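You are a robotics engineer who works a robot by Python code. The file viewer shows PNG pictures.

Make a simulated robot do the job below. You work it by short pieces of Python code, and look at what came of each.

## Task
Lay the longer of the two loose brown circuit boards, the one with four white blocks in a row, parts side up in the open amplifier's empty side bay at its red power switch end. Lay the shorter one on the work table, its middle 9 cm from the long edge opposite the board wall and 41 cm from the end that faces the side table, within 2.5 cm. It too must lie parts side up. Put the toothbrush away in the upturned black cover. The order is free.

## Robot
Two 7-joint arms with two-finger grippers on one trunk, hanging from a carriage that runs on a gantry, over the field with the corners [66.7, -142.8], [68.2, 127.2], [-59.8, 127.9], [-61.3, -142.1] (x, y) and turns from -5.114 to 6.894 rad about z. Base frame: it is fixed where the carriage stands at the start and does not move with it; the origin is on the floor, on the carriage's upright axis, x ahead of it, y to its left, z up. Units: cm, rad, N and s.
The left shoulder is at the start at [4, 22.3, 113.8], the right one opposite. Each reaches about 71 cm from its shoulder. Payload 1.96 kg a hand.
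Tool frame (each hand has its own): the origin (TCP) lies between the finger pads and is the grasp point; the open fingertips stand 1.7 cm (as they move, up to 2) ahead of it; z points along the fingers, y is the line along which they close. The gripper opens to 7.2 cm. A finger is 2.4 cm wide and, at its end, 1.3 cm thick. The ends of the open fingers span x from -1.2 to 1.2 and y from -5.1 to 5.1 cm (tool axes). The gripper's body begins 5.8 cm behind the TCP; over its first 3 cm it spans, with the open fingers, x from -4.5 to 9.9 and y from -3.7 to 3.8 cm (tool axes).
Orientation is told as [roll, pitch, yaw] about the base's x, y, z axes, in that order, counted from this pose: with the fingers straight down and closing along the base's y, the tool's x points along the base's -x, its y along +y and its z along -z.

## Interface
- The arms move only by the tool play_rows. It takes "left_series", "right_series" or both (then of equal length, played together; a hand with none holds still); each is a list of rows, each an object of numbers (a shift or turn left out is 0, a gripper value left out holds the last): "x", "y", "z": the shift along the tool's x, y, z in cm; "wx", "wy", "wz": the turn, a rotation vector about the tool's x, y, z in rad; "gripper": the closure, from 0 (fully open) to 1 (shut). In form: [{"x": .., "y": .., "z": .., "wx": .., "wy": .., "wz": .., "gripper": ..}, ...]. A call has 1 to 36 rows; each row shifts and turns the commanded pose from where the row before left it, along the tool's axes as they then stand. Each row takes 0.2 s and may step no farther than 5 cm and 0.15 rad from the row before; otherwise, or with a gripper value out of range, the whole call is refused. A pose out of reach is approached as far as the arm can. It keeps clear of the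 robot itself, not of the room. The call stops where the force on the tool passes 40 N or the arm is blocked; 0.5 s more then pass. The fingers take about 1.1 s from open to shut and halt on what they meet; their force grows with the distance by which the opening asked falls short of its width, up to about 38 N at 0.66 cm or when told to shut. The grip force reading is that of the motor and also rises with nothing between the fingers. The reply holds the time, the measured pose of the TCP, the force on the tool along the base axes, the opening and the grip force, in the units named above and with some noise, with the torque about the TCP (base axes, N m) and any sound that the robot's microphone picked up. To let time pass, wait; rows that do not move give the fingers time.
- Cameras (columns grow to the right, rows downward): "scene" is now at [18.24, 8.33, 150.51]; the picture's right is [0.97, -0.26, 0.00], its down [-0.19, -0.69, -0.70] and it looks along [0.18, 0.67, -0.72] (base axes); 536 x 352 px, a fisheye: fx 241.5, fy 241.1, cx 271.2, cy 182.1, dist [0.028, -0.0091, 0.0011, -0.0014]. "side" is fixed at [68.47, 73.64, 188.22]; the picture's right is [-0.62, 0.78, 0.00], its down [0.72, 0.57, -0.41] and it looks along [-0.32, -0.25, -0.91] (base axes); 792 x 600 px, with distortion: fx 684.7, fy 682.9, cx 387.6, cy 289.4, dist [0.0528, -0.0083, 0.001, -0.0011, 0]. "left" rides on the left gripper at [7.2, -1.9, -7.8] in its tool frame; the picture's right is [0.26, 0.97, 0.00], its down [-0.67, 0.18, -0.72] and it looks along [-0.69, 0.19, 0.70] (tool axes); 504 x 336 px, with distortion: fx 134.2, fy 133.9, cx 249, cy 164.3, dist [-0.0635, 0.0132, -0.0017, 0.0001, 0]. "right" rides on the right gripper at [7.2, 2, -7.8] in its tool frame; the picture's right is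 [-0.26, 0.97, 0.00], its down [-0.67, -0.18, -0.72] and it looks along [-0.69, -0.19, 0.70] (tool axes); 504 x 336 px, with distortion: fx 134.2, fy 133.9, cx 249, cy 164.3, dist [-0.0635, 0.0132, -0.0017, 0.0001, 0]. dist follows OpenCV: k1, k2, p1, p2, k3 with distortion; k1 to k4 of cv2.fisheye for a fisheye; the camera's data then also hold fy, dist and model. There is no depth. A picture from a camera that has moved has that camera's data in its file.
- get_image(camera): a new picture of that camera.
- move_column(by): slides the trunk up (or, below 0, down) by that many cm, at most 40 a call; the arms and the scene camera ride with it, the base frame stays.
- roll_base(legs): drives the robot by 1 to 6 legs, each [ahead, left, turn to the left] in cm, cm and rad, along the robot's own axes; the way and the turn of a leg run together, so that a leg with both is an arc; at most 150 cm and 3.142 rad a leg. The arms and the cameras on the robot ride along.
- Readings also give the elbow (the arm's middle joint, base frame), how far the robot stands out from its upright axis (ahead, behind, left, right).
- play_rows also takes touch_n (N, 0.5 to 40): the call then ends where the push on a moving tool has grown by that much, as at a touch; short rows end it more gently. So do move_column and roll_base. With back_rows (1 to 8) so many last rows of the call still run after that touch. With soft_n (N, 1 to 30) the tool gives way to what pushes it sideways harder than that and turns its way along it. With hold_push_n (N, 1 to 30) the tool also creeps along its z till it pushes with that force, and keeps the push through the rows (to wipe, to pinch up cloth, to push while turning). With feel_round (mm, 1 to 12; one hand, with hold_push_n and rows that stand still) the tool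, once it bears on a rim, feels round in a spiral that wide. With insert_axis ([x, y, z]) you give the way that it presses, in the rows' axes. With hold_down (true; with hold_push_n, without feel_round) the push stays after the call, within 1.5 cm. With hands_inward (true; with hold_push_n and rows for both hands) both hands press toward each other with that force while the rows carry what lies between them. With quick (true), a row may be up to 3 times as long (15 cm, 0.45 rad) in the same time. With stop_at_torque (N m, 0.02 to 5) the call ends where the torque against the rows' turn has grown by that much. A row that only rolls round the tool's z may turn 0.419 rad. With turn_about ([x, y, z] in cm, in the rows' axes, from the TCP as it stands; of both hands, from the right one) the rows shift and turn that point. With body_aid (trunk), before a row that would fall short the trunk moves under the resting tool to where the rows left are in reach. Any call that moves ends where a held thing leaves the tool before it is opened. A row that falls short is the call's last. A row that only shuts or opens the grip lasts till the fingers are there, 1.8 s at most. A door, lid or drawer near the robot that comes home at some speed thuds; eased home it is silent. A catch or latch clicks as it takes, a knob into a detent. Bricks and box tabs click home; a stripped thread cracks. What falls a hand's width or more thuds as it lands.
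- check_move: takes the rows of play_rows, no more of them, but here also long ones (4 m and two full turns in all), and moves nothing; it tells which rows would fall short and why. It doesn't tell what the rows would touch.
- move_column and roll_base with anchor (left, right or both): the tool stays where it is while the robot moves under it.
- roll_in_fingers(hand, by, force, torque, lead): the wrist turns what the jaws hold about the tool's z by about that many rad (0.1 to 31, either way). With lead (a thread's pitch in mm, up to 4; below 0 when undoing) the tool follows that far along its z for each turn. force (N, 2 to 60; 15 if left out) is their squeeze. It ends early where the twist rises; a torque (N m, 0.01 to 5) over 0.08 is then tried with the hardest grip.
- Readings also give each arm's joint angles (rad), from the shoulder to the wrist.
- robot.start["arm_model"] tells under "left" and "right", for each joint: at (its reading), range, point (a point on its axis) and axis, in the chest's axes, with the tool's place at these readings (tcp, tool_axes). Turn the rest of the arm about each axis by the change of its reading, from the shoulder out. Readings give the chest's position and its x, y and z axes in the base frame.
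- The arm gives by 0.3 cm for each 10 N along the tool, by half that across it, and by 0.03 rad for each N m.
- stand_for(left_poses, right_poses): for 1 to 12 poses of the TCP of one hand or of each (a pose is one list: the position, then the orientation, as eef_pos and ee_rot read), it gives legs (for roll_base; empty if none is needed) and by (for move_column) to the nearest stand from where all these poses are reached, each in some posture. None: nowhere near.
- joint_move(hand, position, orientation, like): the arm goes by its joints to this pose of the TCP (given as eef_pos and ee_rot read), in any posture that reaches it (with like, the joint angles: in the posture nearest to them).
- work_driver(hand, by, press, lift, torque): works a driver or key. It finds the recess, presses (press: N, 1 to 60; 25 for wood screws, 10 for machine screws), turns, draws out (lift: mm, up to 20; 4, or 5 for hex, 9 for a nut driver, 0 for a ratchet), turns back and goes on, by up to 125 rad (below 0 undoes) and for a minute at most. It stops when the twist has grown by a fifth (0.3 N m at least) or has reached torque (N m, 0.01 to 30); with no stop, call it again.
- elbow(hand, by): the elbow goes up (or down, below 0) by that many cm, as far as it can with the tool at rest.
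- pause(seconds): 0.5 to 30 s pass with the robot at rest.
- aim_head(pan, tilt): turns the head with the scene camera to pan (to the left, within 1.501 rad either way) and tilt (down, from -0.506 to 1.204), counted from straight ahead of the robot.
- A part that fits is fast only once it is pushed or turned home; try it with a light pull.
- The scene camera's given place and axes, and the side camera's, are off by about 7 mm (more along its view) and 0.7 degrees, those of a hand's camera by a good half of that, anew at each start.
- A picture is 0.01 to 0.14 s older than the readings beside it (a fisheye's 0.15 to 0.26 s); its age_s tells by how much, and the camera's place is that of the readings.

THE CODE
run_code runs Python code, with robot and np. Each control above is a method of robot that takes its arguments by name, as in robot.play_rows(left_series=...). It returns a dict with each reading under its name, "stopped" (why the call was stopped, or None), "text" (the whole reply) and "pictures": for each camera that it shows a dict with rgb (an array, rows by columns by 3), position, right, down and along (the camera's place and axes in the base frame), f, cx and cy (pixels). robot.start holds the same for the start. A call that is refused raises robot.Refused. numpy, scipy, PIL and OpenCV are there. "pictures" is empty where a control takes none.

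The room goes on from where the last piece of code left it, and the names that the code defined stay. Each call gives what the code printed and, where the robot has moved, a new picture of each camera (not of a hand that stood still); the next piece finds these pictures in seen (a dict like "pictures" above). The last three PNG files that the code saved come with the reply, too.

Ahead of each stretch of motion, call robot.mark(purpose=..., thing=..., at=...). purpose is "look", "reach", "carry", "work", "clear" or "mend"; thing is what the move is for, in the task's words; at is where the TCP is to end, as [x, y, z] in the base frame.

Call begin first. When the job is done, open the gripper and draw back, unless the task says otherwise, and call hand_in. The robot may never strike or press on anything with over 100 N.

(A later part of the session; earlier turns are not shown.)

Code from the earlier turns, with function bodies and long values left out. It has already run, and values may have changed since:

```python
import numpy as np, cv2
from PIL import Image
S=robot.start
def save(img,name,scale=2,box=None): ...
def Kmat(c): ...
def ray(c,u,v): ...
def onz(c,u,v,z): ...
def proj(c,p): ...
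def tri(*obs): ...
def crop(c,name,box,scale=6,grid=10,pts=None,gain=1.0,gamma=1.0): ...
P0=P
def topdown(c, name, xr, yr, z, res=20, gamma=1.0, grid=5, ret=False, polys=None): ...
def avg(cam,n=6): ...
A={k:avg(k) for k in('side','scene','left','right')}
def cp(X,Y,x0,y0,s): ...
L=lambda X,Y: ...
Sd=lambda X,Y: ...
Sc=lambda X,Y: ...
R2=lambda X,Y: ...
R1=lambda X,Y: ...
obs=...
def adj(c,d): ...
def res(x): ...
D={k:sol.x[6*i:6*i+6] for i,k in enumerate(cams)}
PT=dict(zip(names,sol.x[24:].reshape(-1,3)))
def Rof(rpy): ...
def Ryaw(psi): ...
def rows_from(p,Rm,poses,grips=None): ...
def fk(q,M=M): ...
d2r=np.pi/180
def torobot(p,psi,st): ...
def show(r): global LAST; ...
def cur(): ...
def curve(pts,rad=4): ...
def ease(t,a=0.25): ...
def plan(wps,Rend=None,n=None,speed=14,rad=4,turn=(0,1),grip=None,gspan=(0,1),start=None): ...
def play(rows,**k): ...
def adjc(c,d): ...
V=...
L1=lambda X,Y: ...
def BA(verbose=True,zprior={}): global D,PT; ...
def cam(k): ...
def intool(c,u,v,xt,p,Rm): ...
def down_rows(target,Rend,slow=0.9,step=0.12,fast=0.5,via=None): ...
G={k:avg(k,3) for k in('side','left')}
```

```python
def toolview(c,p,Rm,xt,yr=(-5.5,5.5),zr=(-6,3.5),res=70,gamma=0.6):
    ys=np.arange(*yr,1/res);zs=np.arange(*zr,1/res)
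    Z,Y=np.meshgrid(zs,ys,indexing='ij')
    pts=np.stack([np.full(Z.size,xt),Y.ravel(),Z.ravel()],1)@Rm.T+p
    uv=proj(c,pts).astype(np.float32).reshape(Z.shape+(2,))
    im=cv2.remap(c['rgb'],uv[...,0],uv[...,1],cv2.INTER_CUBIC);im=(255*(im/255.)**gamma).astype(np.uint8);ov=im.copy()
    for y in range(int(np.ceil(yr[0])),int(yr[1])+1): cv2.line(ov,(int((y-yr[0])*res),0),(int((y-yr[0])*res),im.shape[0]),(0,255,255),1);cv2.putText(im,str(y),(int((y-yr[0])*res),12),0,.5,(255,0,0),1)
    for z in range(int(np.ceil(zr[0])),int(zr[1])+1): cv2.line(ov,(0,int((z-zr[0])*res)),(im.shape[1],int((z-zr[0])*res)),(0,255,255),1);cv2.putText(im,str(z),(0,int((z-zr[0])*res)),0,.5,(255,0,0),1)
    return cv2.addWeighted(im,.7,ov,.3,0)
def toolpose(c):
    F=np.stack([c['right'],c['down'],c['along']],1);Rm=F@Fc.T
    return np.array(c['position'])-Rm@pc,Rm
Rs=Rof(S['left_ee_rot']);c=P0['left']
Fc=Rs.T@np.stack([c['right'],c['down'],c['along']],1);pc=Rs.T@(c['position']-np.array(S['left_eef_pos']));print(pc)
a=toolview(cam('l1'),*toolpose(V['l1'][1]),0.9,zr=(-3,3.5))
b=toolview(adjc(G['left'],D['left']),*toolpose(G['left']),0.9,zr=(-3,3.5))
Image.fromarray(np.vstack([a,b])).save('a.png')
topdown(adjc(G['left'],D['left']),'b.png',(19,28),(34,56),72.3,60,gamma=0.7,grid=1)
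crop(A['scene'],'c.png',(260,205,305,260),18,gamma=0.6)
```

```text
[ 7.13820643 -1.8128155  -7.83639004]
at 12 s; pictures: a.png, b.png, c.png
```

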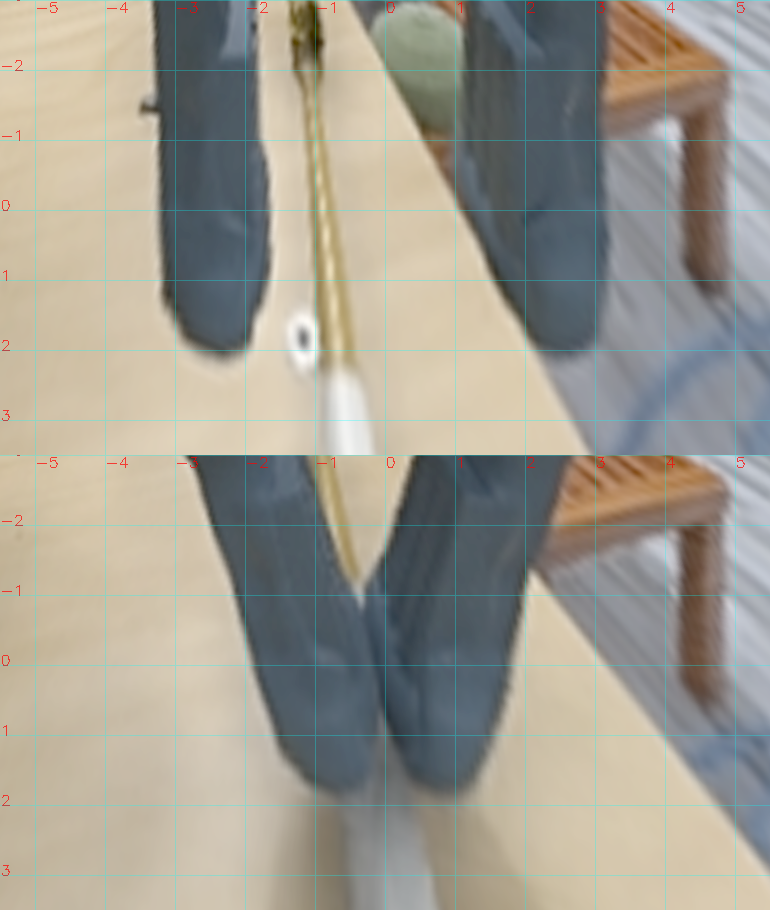

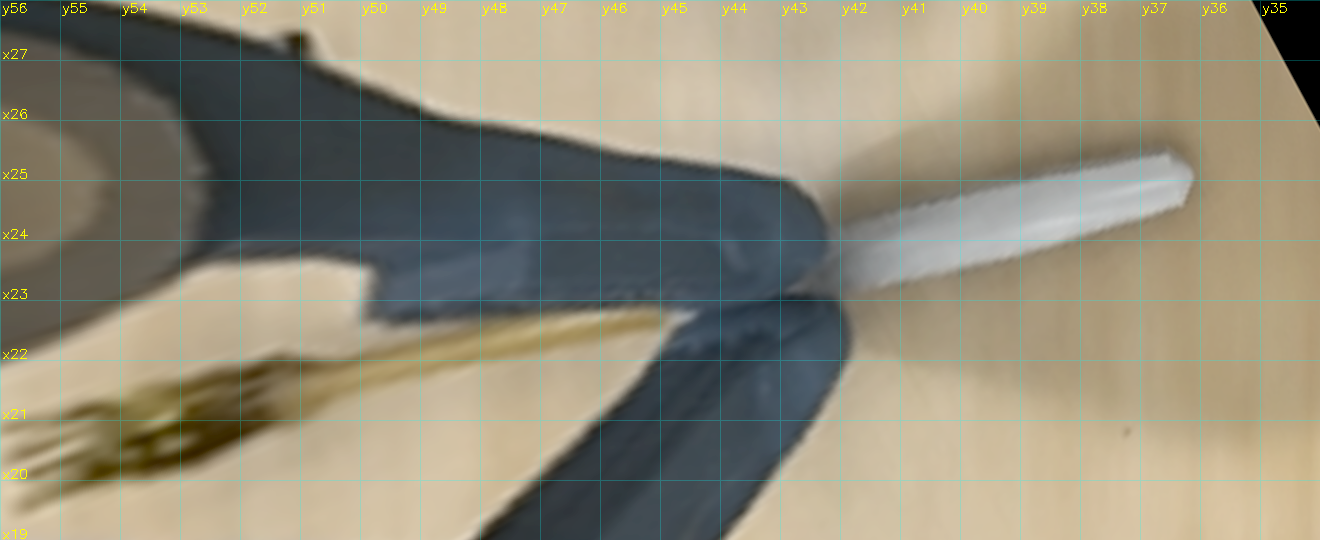

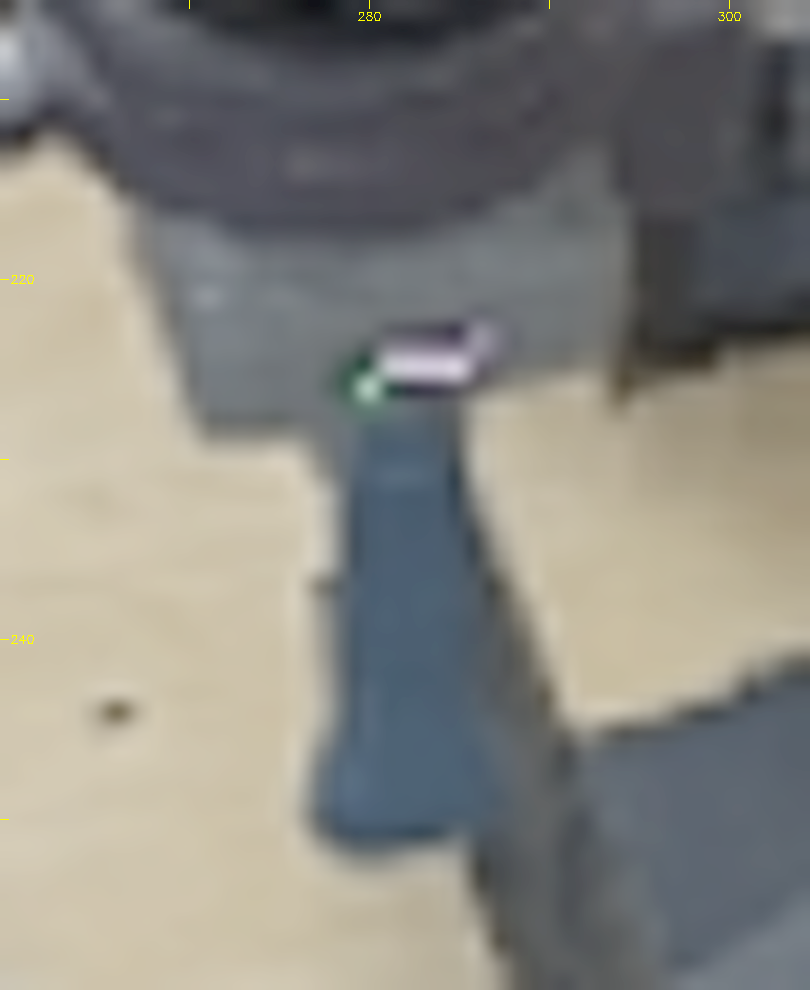

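```python
robot.mark(purpose='mend',thing='toothbrush',at=[23.8,41.5,73.8])
r=play([{'x':0.2,'gripper':0.7},{'x':0.3,'y':-0.05},{'x':0.3,'y':-0.05,'z':0.1},{'x':0.15,'z':0.3},{'z':0.35},{'z':0.3},{'z':0.2},{'z':0.15}])
c=avg('left',3)
Image.fromarray(toolview(adjc(c,D['left']),*toolpose(c),1.0,zr=(-3,3.5))).save('a.png')
```

```text
stop: None | t 13.7 pos [23.76, 41.52, 74.01] rot [-0.001, 0.0, 1.799] F [-1.7, -0.3, 6.8] M [0.01, -0.06, -0.01] gap 2.18 grip 0.1
 q [1.916, 0.607, -0.365, 1.897, -0.155, 0.038, 1.11] elbow [24.55, 37.97, 118.49] chest [-0.13, 0.02, 113.8]
  * left joints allow a turn about the tool's z of: [4.712, -2.269]
at 14 s; pictures: scene, left, side, a.png
```

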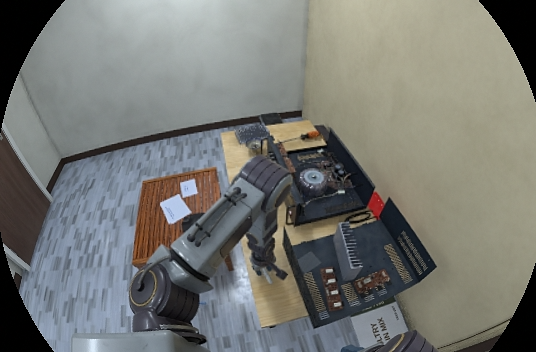

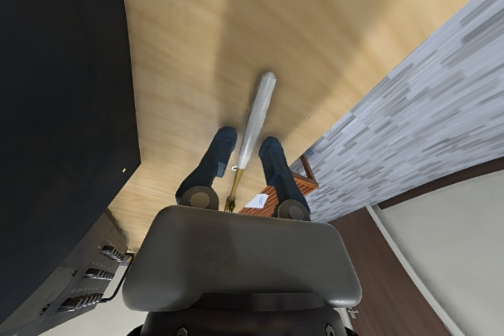

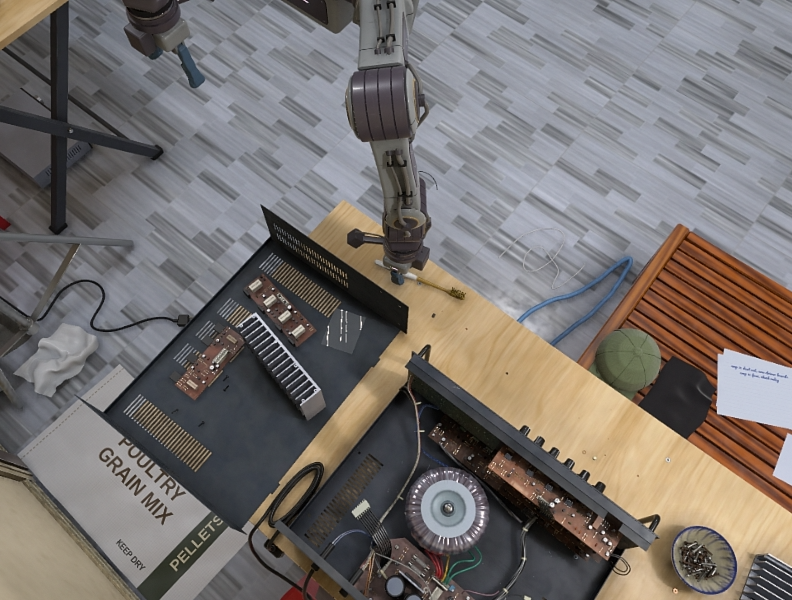

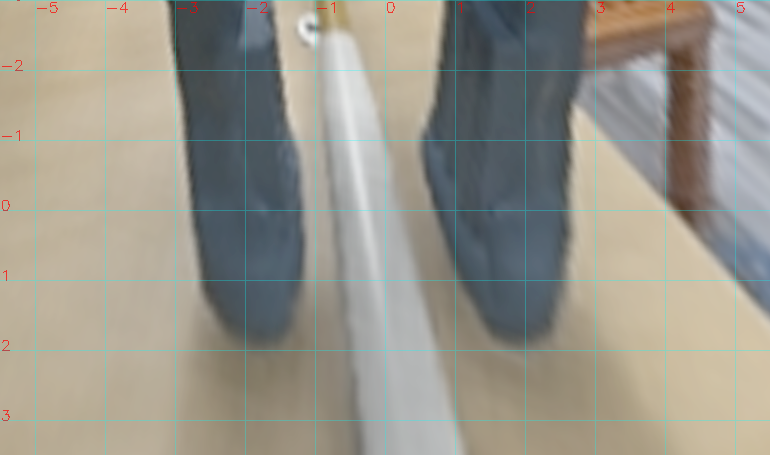

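```python
r=play([{'gripper':0.78},{'gripper':0.84},{'gripper':0.9},{},{}])
c=avg('left',3)
Image.fromarray(toolview(adjc(c,D['left']),*toolpose(c),1.0,zr=(-5,3.5))).save('a.png')
```

```text
stop: None | t 15.9 pos [23.72, 41.56, 73.81] rot [-0.003, -0.004, 1.799] F [-0.3, 1.2, 3.7] M [-0.01, 0.02, 0.0] gap 1.15 grip 17.3
 q [1.913, 0.607, -0.363, 1.897, -0.154, 0.045, 1.112] elbow [24.6, 38.07, 118.37] chest [-0.12, 0.04, 113.79]
  * left joints allow a turn about the tool's z of: [4.712, -2.269]
at 16 s; pictures: scene, left, side, a.png
```

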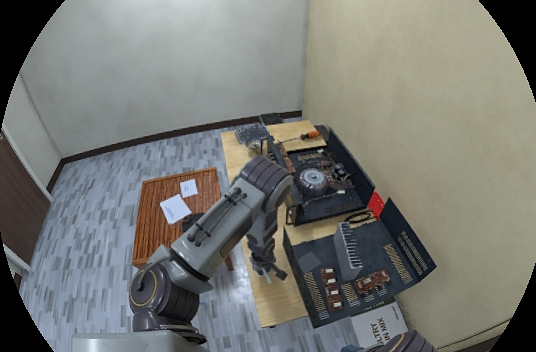

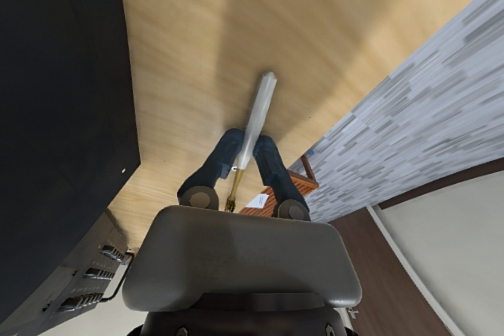

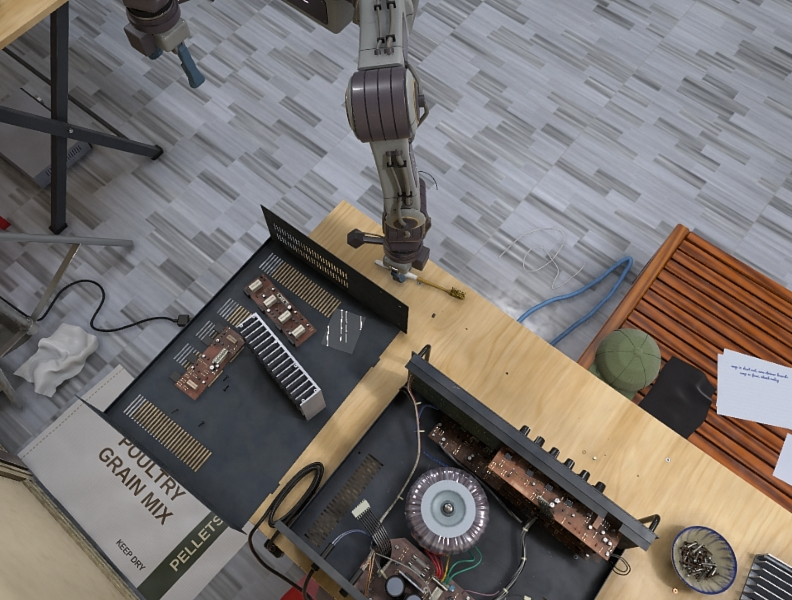

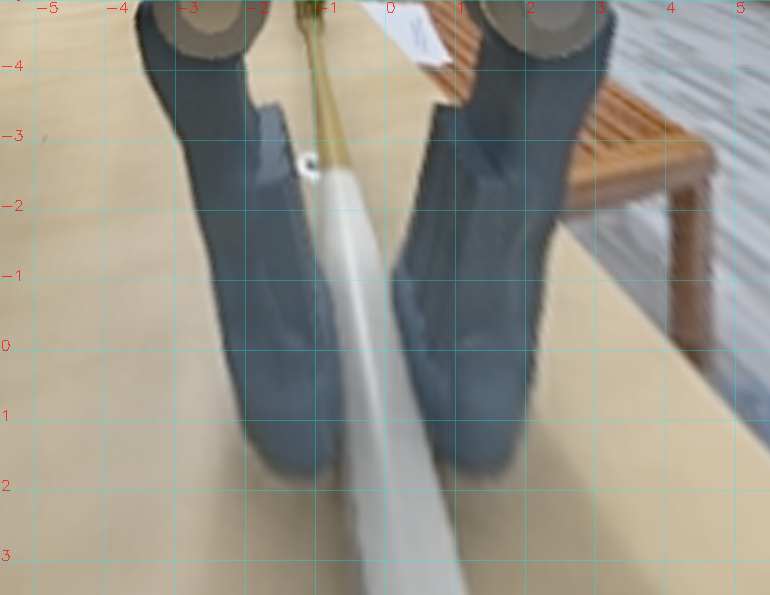

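```python
robot.mark(purpose='carry',thing='toothbrush',at=[62.5,37.7,74.0])
r=play([{'z':-a} for a in(0.2,0.3,0.5,0.8,1.2,1.7,2.1,2.3,2.3,2.1,1.7,1.2,0.7,0.3)])
c=avg('left',3)
Image.fromarray(toolview(adjc(c,D['left']),*toolpose(c),1.0,zr=(-5,3.5))).save('a.png')
```

```text
stop: stopped in row 10 (left hand): the held thing left the tool; the commanded pose is now the measured one | t 18.3 pos [23.73, 41.3, 85.5] rot [-0.005, -0.002, 1.799] F [0.7, -0.4, -0.4] M [0.0, 0.03, -0.06] gap 0.79 grip 0.1
 q [2.409, 0.443, -0.641, 2.183, -0.147, -0.126, 1.068] elbow [21.03, 34.84, 129.12] chest [-0.13, 0.0, 113.79]
  * left joints allow a turn about the tool's z of: [4.189, -2.094]
  * stopped in row 10 (left hand): the held thing left the tool; the commanded pose is now the measured one
at 18 s; pictures: scene, left, side, a.png
```

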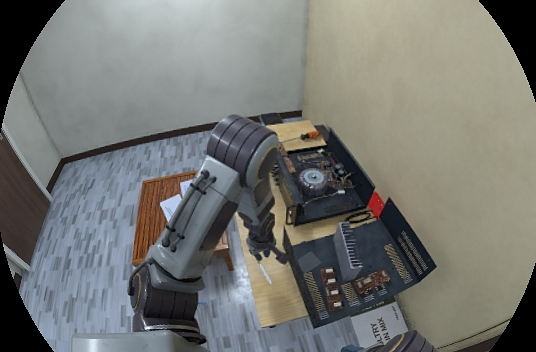

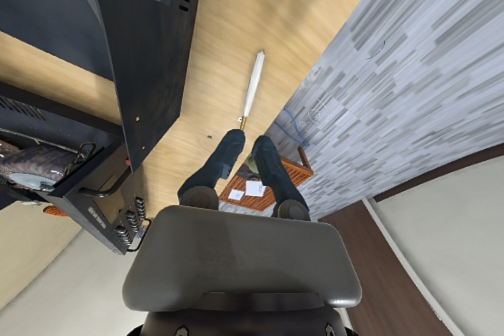

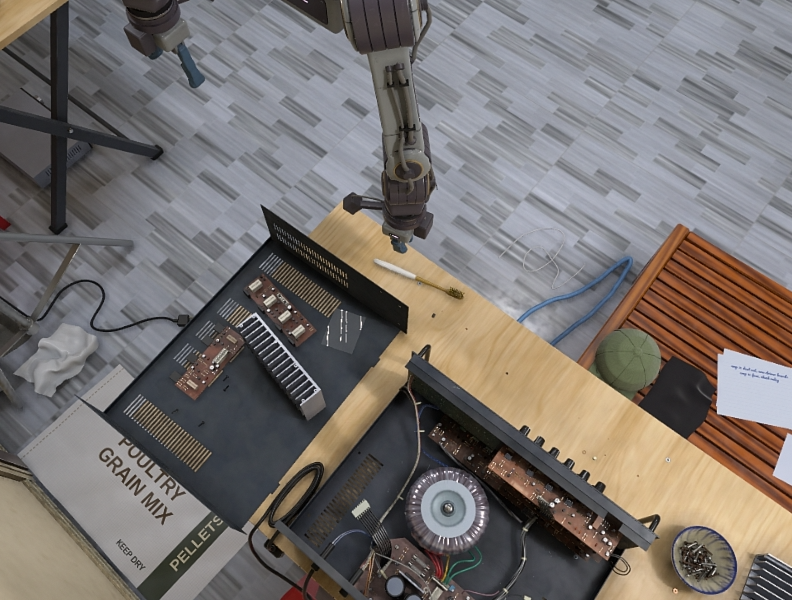

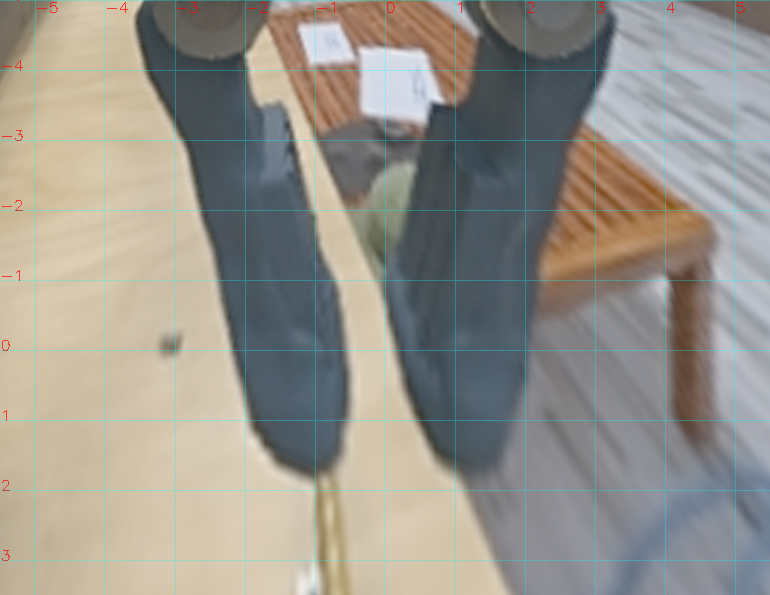

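```python
H={k:avg(k,5) for k in('side','scene','left')}
crop(H['side'],'a.png',(365,245,475,310),13,gamma=0.8,grid=5)
crop(H['scene'],'b.png',(235,230,285,295),16,gamma=0.8,grid=5)
crop(V['l2'][1],'c.png',(210,150,260,220),16,gamma=0.7,grid=5)
```

```text
at 18 s; pictures: a.png, b.png, c.png
```

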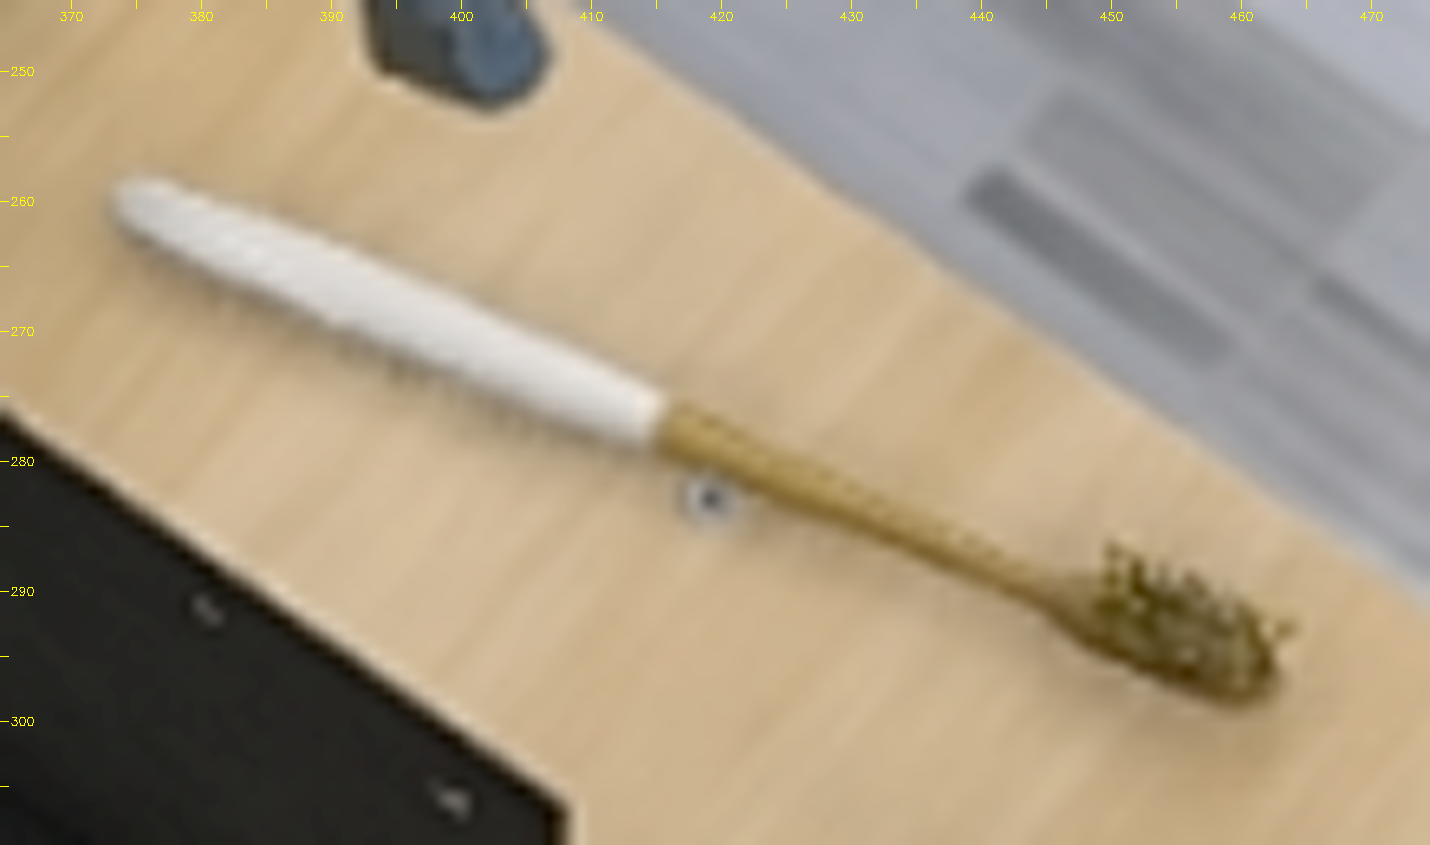

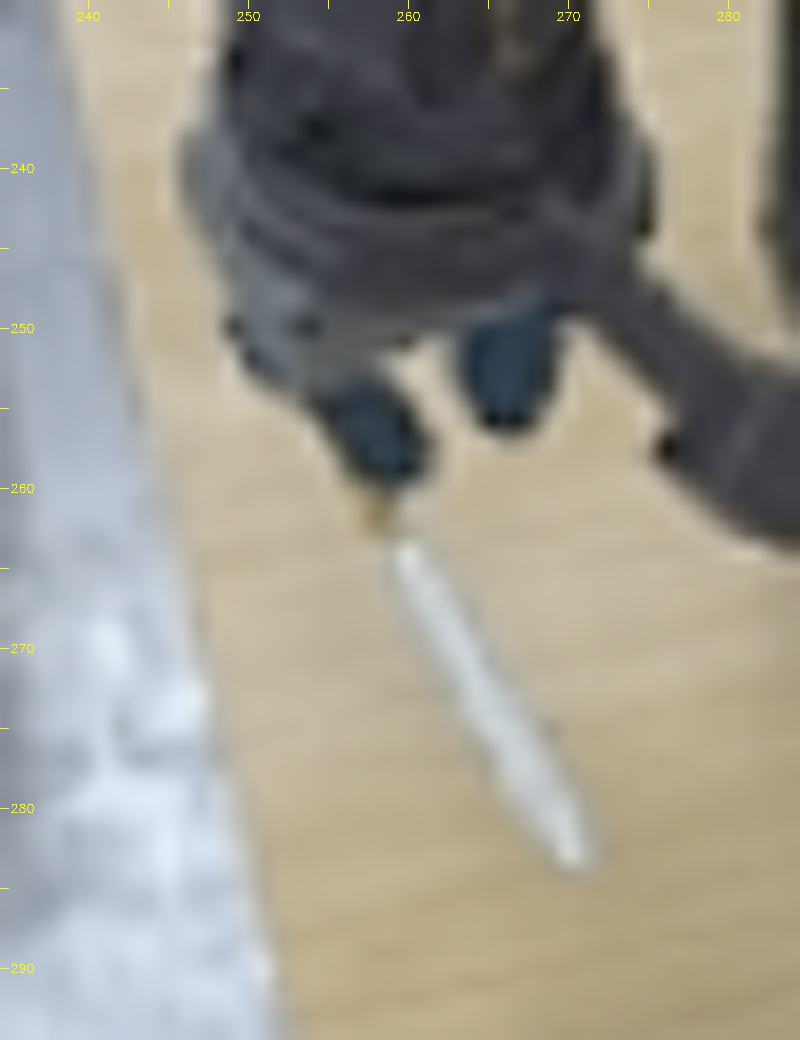

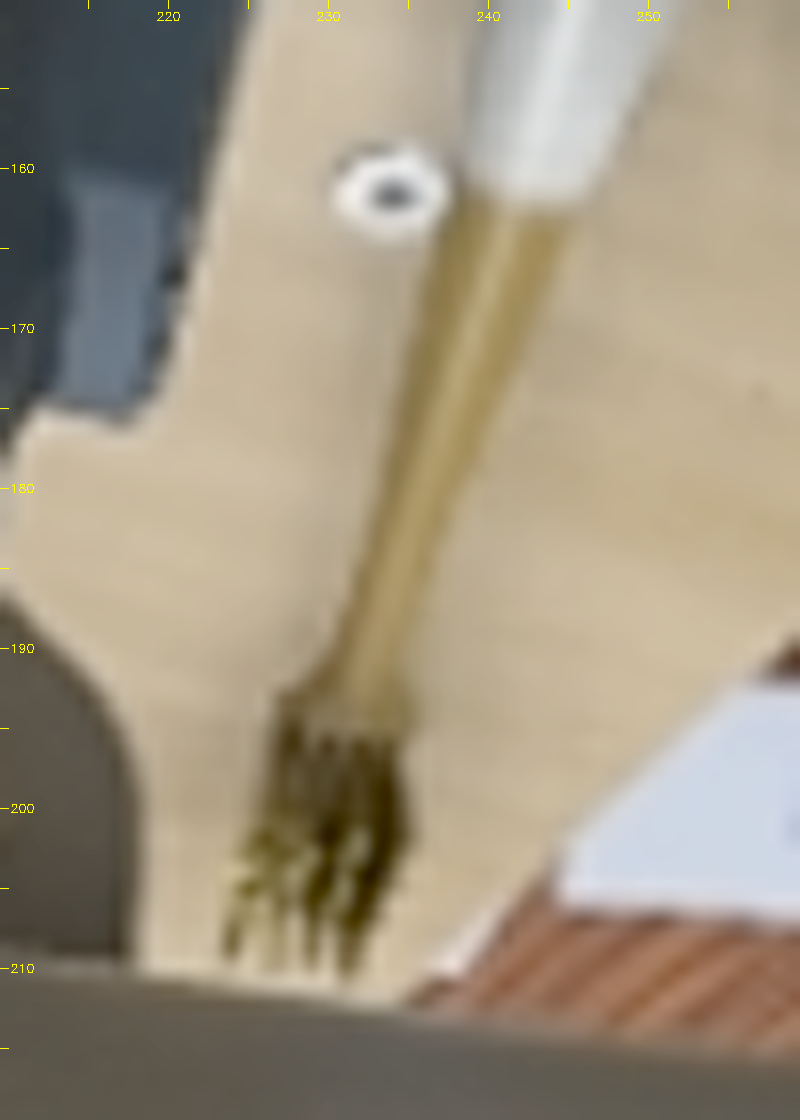

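```python
L2=lambda X,Y:cp(X,Y,100,30,5)
obs['tb_end']['l2']=L2(884,122);obs['tb_mid']['l2']=L2(712,661);obs['washer']['l2']=L2(671,660);obs['covb-+']['l2']=L2(184,641)
obs['neck']={'l2':cp(378,655,210,150,16),'l1':L1(452,838),'side':Sd(1160,299),'left':L(955,403)}
obs['brtip']={'l2':cp(295,965,210,150,16),'l1':L1(428,941),'side':Sd(1218,310),'left':L(1046,414)}
obs['speck']={'l2':L2(1066,377),'left':L(670,267)}
BA(False,zprior={'washer':(72.08,0.05),'tcorner':(72.0,0.1),'sheet':(72.2,0.1),'sheet2':(72.2,0.1),'covb-+':(72.05,0.1)})
for n in['tb_end','tb_mid','neck','brtip','washer','tcorner','L--','L-+','L++','L+-','S--','S-+','S++','S+-','vent0']: print(n,PT[n].round(2),{k:round(float(np.linalg.norm(proj(cam(k),PT[n])[0]-uv)),1) for k,uv in obs[n].items()})
cs=cam('side')
for nm,XY,z in[('end',(110,200),72.35),('mid',(662,420),72.55),('neck',(1035,590),72.7),('headend',(1283,685),72.9)]:
    print(nm,onz(cs,*cp(*XY,365,245,13),z).round(2))
topdown(adjc(H['left'],D['left']),'b.png',(19,28),(34,56),72.4,60,gamma=0.7,grid=1)
```

```text
side [-1.223e-01 -3.139e-01 -6.130e-02 -4.500e-03  5.000e-04 -1.000e-04]
scene [-2.122e-01  1.044e-01  3.173e-01 -3.000e-04 -4.400e-03  7.000e-04]
left [ 1.940e-02  2.657e-01 -3.000e-02 -1.000e-04 -3.700e-03 -1.000e-03]
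right [ 4.500e-03  9.600e-03  2.276e-01 -6.900e-03  7.000e-04  1.000e-04]
tb_end [24.96 36.1  72.26] {'side': 0.1, 'left': 0.1, 'scene': 0.4, 'l1': 1.1, 'l2': 1.0}
tb_mid [22.99 44.61 72.53] {'side': 0.5, 'left': 0.6, 'scene': 0.4, 'l1': 0.5, 'l2': 0.6}
neck [21.61 50.32 72.32] {'l2': 0.8, 'l1': 0.9, 'side': 0.1, 'left': 0.1}
brtip [20.76 53.8  73.33] {'l2': 0.1, 'l1': 1.0, 'side': 1.8, 'left': 0.4}
washer [23.58 45.48 72.07] {'l1': 0.2, 'side': 0.2, 'left': 0.1, 'l2': 0.3}
tcorner [18.32 22.82 71.96] {'side': 0.4, 'left': 0.1, 'scene': 0.6}
L-- [40.28 21.42 72.4 ] {'side': 0.1, 'right': 0.3, 'scene': 0.3, 'left': 0.2}
L-+ [42.64 36.8  72.4 ] {'side': 0.1, 'right': 0.2, 'scene': 0.2, 'left': 0.2}
L++ [47.28 36.09 72.61] {'side': 0.1, 'scene': 0.3, 'left': 0.6}
L+- [44.8  20.73 72.34] {'side': 0.1, 'right': 0.3, 'scene': 0.1}
S-- [51.91 23.52 72.26] {'side': 0.1, 'right': 0.3, 'scene': 0.4}
S-+ [52.15 28.57 72.17] {'right': 0.2, 'scene': 0.3, 'left': 0.4}
S++ [65.25 28.76 72.58] {'side': 0.1, 'right': 0.5, 'scene': 0.5}
S+- [65.38 23.97 72.47] {'side': 0.2, 'right': 0.3, 'scene': 0.6}
vent0 [54.05 60.98 73.35] {'side': 0.2, 'right': 0.2, 'scene': 0.5}
end [25.3  35.9  72.35]
mid [23.21 44.37 72.55]
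neck [22.1  50.18 72.7 ]
headend [21.19 53.83 72.9 ]
at 18 s; pictures: b.png
```

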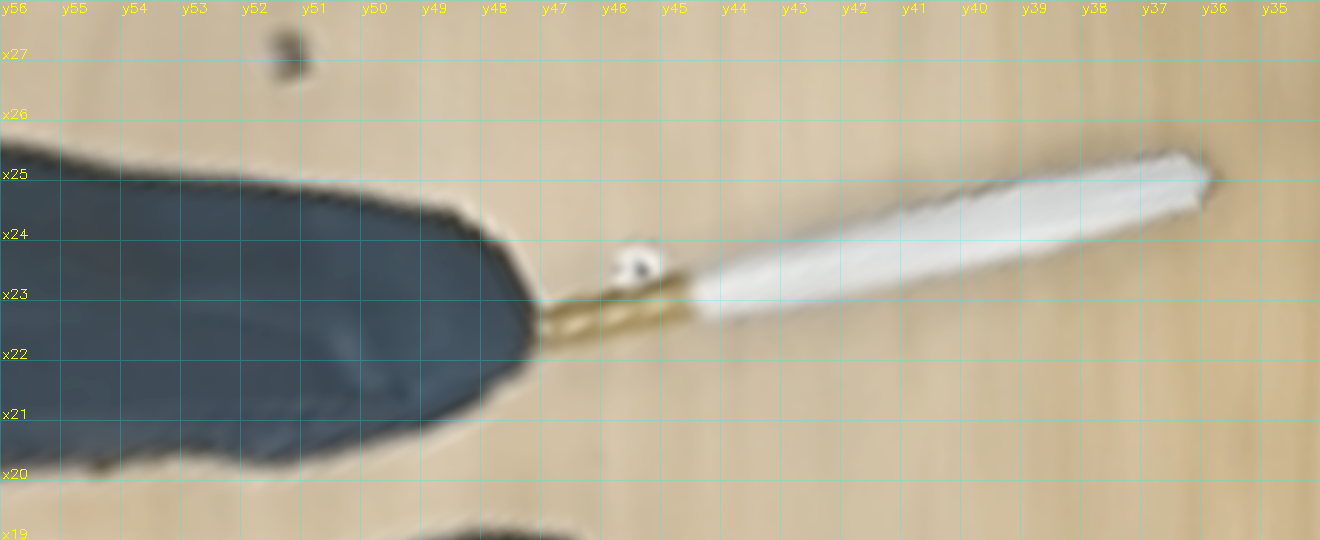

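```python
robot.mark(purpose='mend',thing='toothbrush',at=[21.5,52.2,73.9])
rows,poses=plan([(21.55,52.2,78.5),(21.55,52.2,75.0)],Ryaw(103.5*d2r),grip=(0.6,0.6),rad=5,speed=10)
r=play(rows)
c=avg('left',3)
Image.fromarray(toolview(adjc(c,D['left']),*toolpose(c),0.0,zr=(-5,4.5))).save('a.png')
topdown(adjc(c,D['left']),'b.png',(17,28),(34,58),72.4,55,gamma=0.7,grid=1)
```

```text
stop: None | t 20.8 pos [21.37, 52.29, 75.03] rot [-0.001, -0.001, 1.807] F [0.0, 0.7, -0.7] M [0.0, 0.01, 0.0] gap 2.85 grip 0.0
 q [1.974, 0.859, -0.531, 1.611, -0.215, -0.22, 0.899] elbow [19.55, 42.99, 118.09] chest [-0.14, 0.0, 113.79]
  * left joints allow a turn about the tool's z of: [4.712, -2.793]
at 21 s; pictures: scene, left, side, a.png, b.png
```

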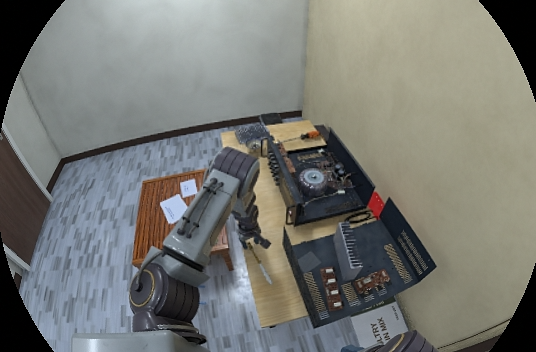

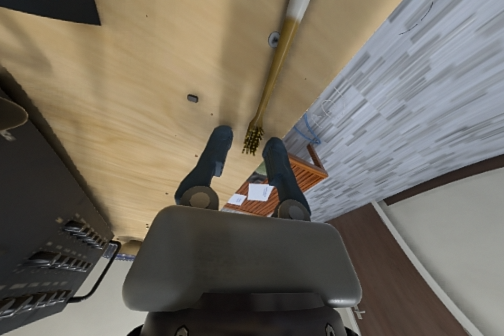

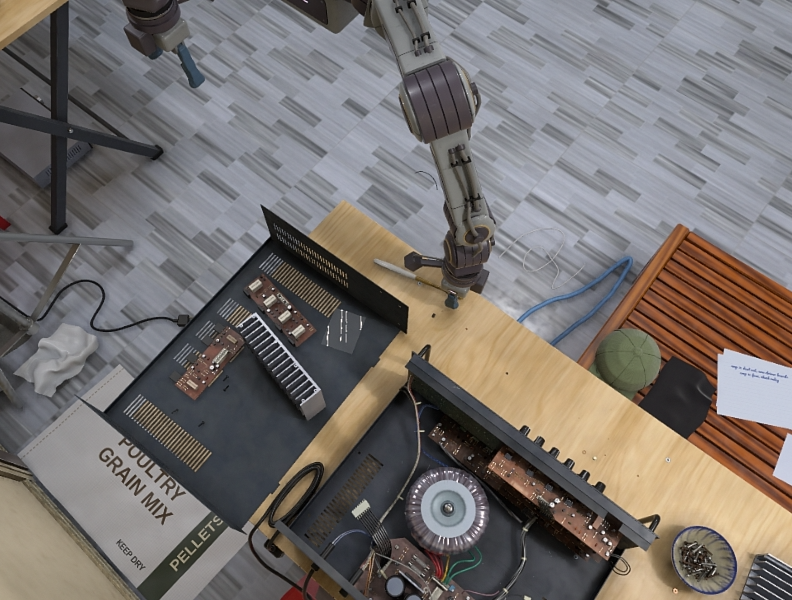

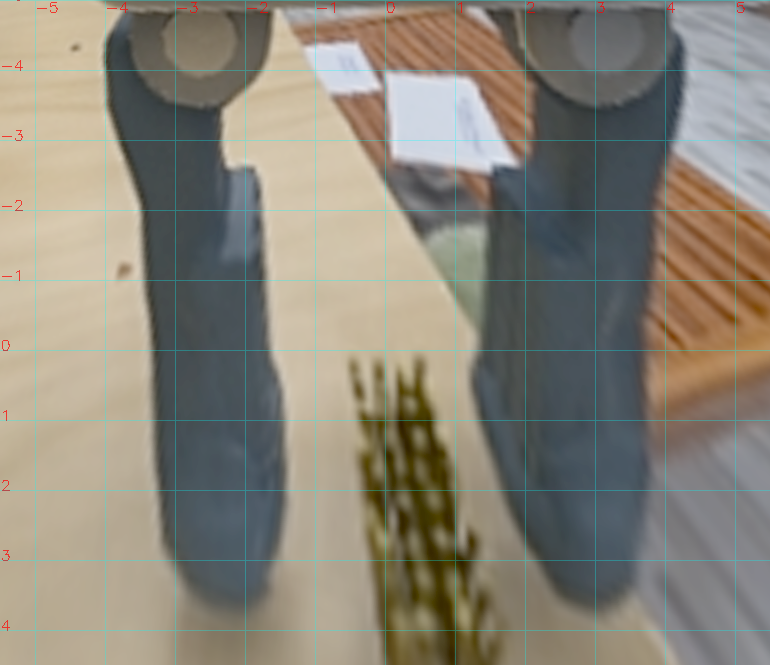

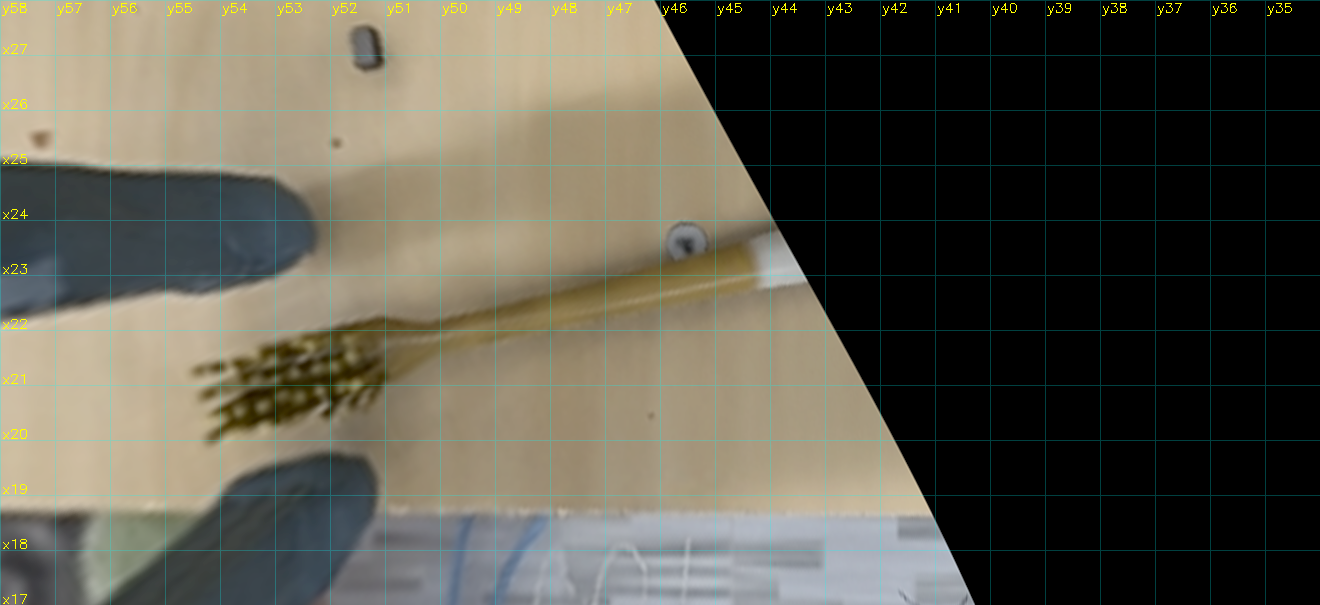

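```python
r=play([{'x':0.15,'z':0.4},{'x':0.1,'z':0.35},{'z':0.22,'gripper':0.66},{'z':0.12,'gripper':0.73},{'z':0.08,'gripper':0.8},{'gripper':0.86},{'gripper':0.92},{},{}])
c=avg('left',3)
crop(c,'a.png',(170,0,330,225),5,gamma=0.7)
```

```text
stop: None | t 23.4 pos [21.68, 52.14, 73.92] rot [-0.001, -0.001, 1.807] F [0.3, -0.7, 3.9] M [0.02, 0.01, 0.03] gap 1.2 grip 23.5
 q [1.92, 0.869, -0.48, 1.583, -0.208, -0.211, 0.904] elbow [19.71, 42.93, 116.96] chest [-0.12, 0.01, 113.79]
  * left joints allow a turn about the tool's z of: [4.712, -2.618]
at 23 s; pictures: scene, left, side, a.png
```

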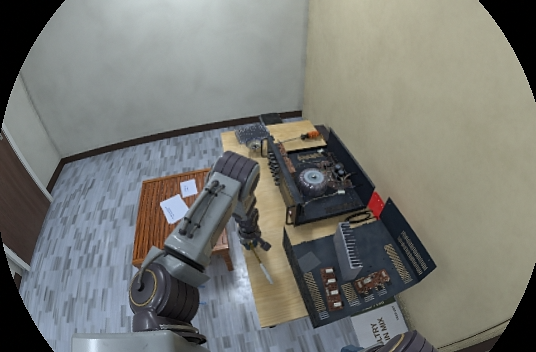

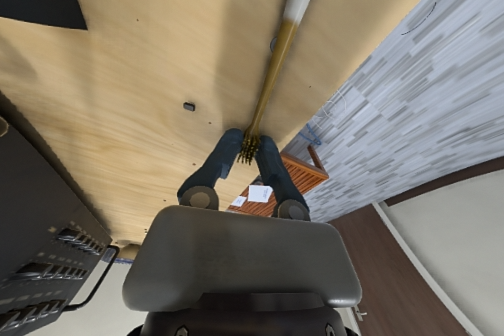

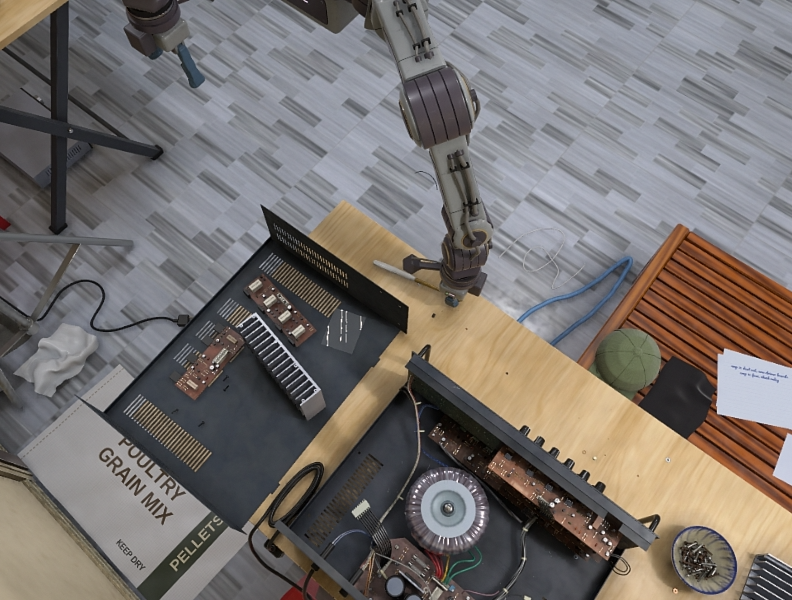

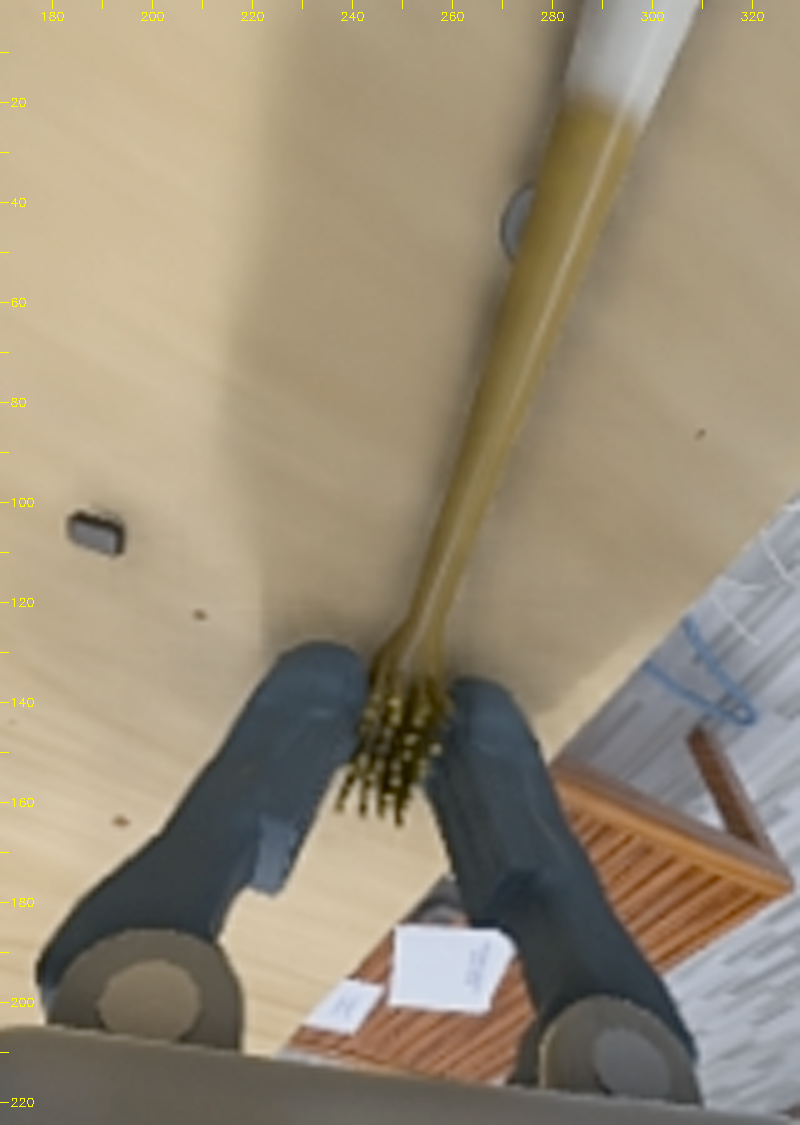

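```python
robot.mark(purpose='carry',thing='toothbrush',at=[69,44,74.0])
r=play([{'z':-a} for a in(0.2,0.3,0.4,0.5,0.5,0.5,0.4)])
c=avg('left',3)
crop(c,'a.png',(170,0,330,225),5,gamma=0.7)
```

```text
stop: None | t 25.3 pos [21.49, 51.87, 76.3] rot [-0.001, -0.001, 1.807] F [0.1, -0.6, -1.2] M [0.03, -0.01, -0.03] gap 1.2 grip 23.4
 q [2.053, 0.829, -0.588, 1.667, -0.215, -0.225, 0.895] elbow [19.93, 42.6, 119.34] chest [-0.13, 0.0, 113.79]
  * left joints allow a turn about the tool's z of: [4.538, -2.618]
at 25 s; pictures: scene, left, side, a.png
```

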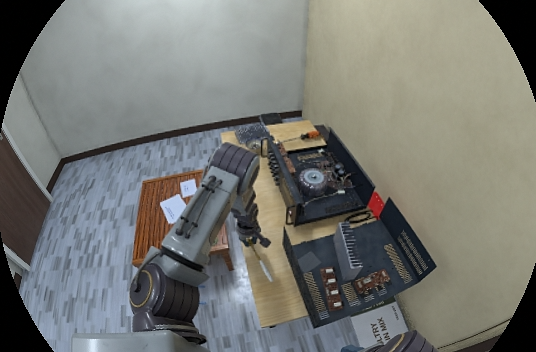

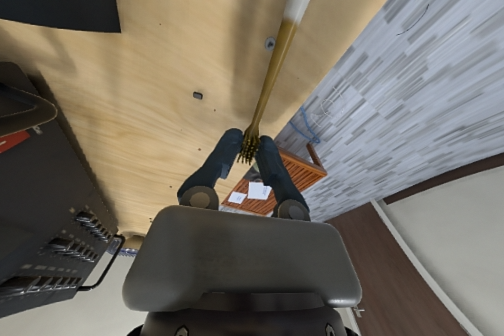

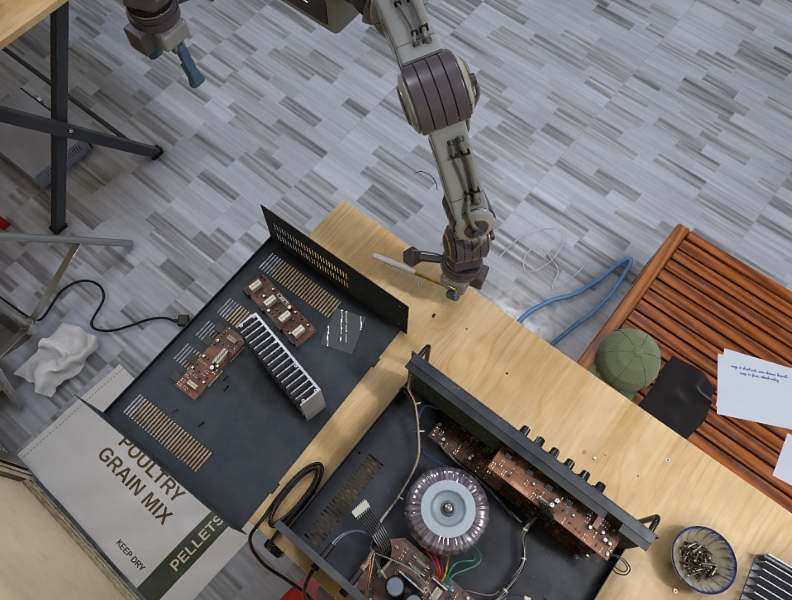

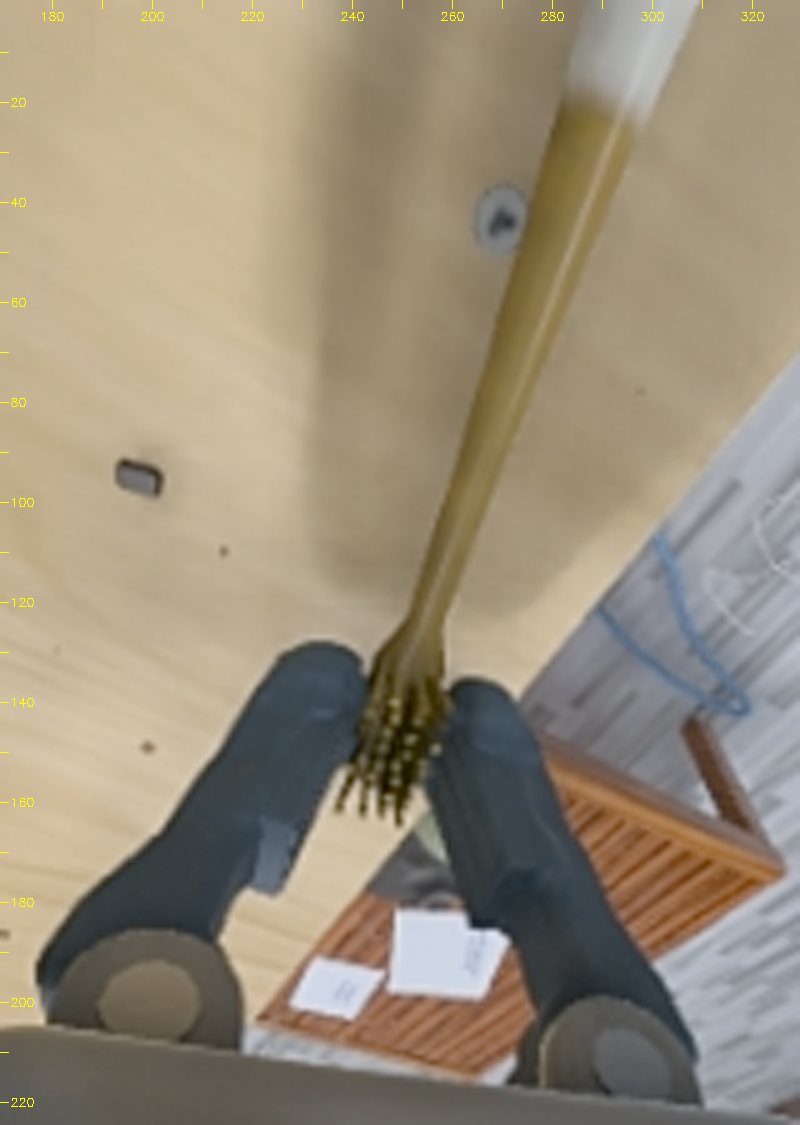

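```python
robot.mark(purpose='carry',thing='toothbrush',at=[62.3,44.8,74.1])
rows,poses=plan([(21.5,51.8,82),(25,46,91.5)],Ryaw(120*d2r),rad=5,speed=13,turn=(0.4,1))
print(max((p+16.7*Q[:,0])[0] for p,Q in poses if p[2]<88.5))
th=-0.45;Vm=np.array([[np.sin(th),-(1-np.cos(th))],[1-np.cos(th),np.sin(th)]])/th
leg=list(np.linalg.solve(Vm,[6,16]))+[th];print(leg)
rows,poses=plan([(21.5,51.8,82),(23.5,46,91.5)],Ryaw(112*d2r),rad=5,speed=13,turn=(0.4,1))
print(max((p+16.7*Q[:,0])[0] for p,Q in poses if p[2]<88.5))
r=play(rows)
if r['stopped'] is None and r['left_finger_gap']>1.0:
    r=show(robot.roll_base(legs=[[float(a) for a in leg]]));print(r['robot x, y, heading'],r['right_eef_pos'])
```

```text
29.432817848151302
[np.float64(2.2984066252937465), np.float64(17.07908433411666), -0.45]
27.59533425514649
stop: None | t 27.5 pos [23.55, 46.11, 91.69] rot [0.006, 0.004, 1.954] F [0.0, 1.0, -0.5] M [0.07, 0.01, -0.02] gap 1.2 grip 23.6
 q [2.604, 0.393, -0.845, 2.101, -0.18, -0.405, 1.124] elbow [17.43, 34.16, 132.75] chest [-0.13, 0.0, 113.79]
  * left joints allow a turn about the tool's z of: [4.363, -2.094]
stop: None | t 29.4 pos [47.05, 47.67, 91.82] rot [0.003, 0.004, 1.512] F [0.1, 0.4, -0.6] M [0.0, -0.01, 0.0] gap 1.2 grip 24.1
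 q [2.604, 0.393, -0.843, 2.1, -0.18, -0.403, 1.124] elbow [36.49, 39.82, 133.05] chest [5.86, 16.13, 113.77]
[5.63, 16.35, -0.443] [35.26, 5.63, 107.62]
at 29 s; pictures: scene, right, left, side
```

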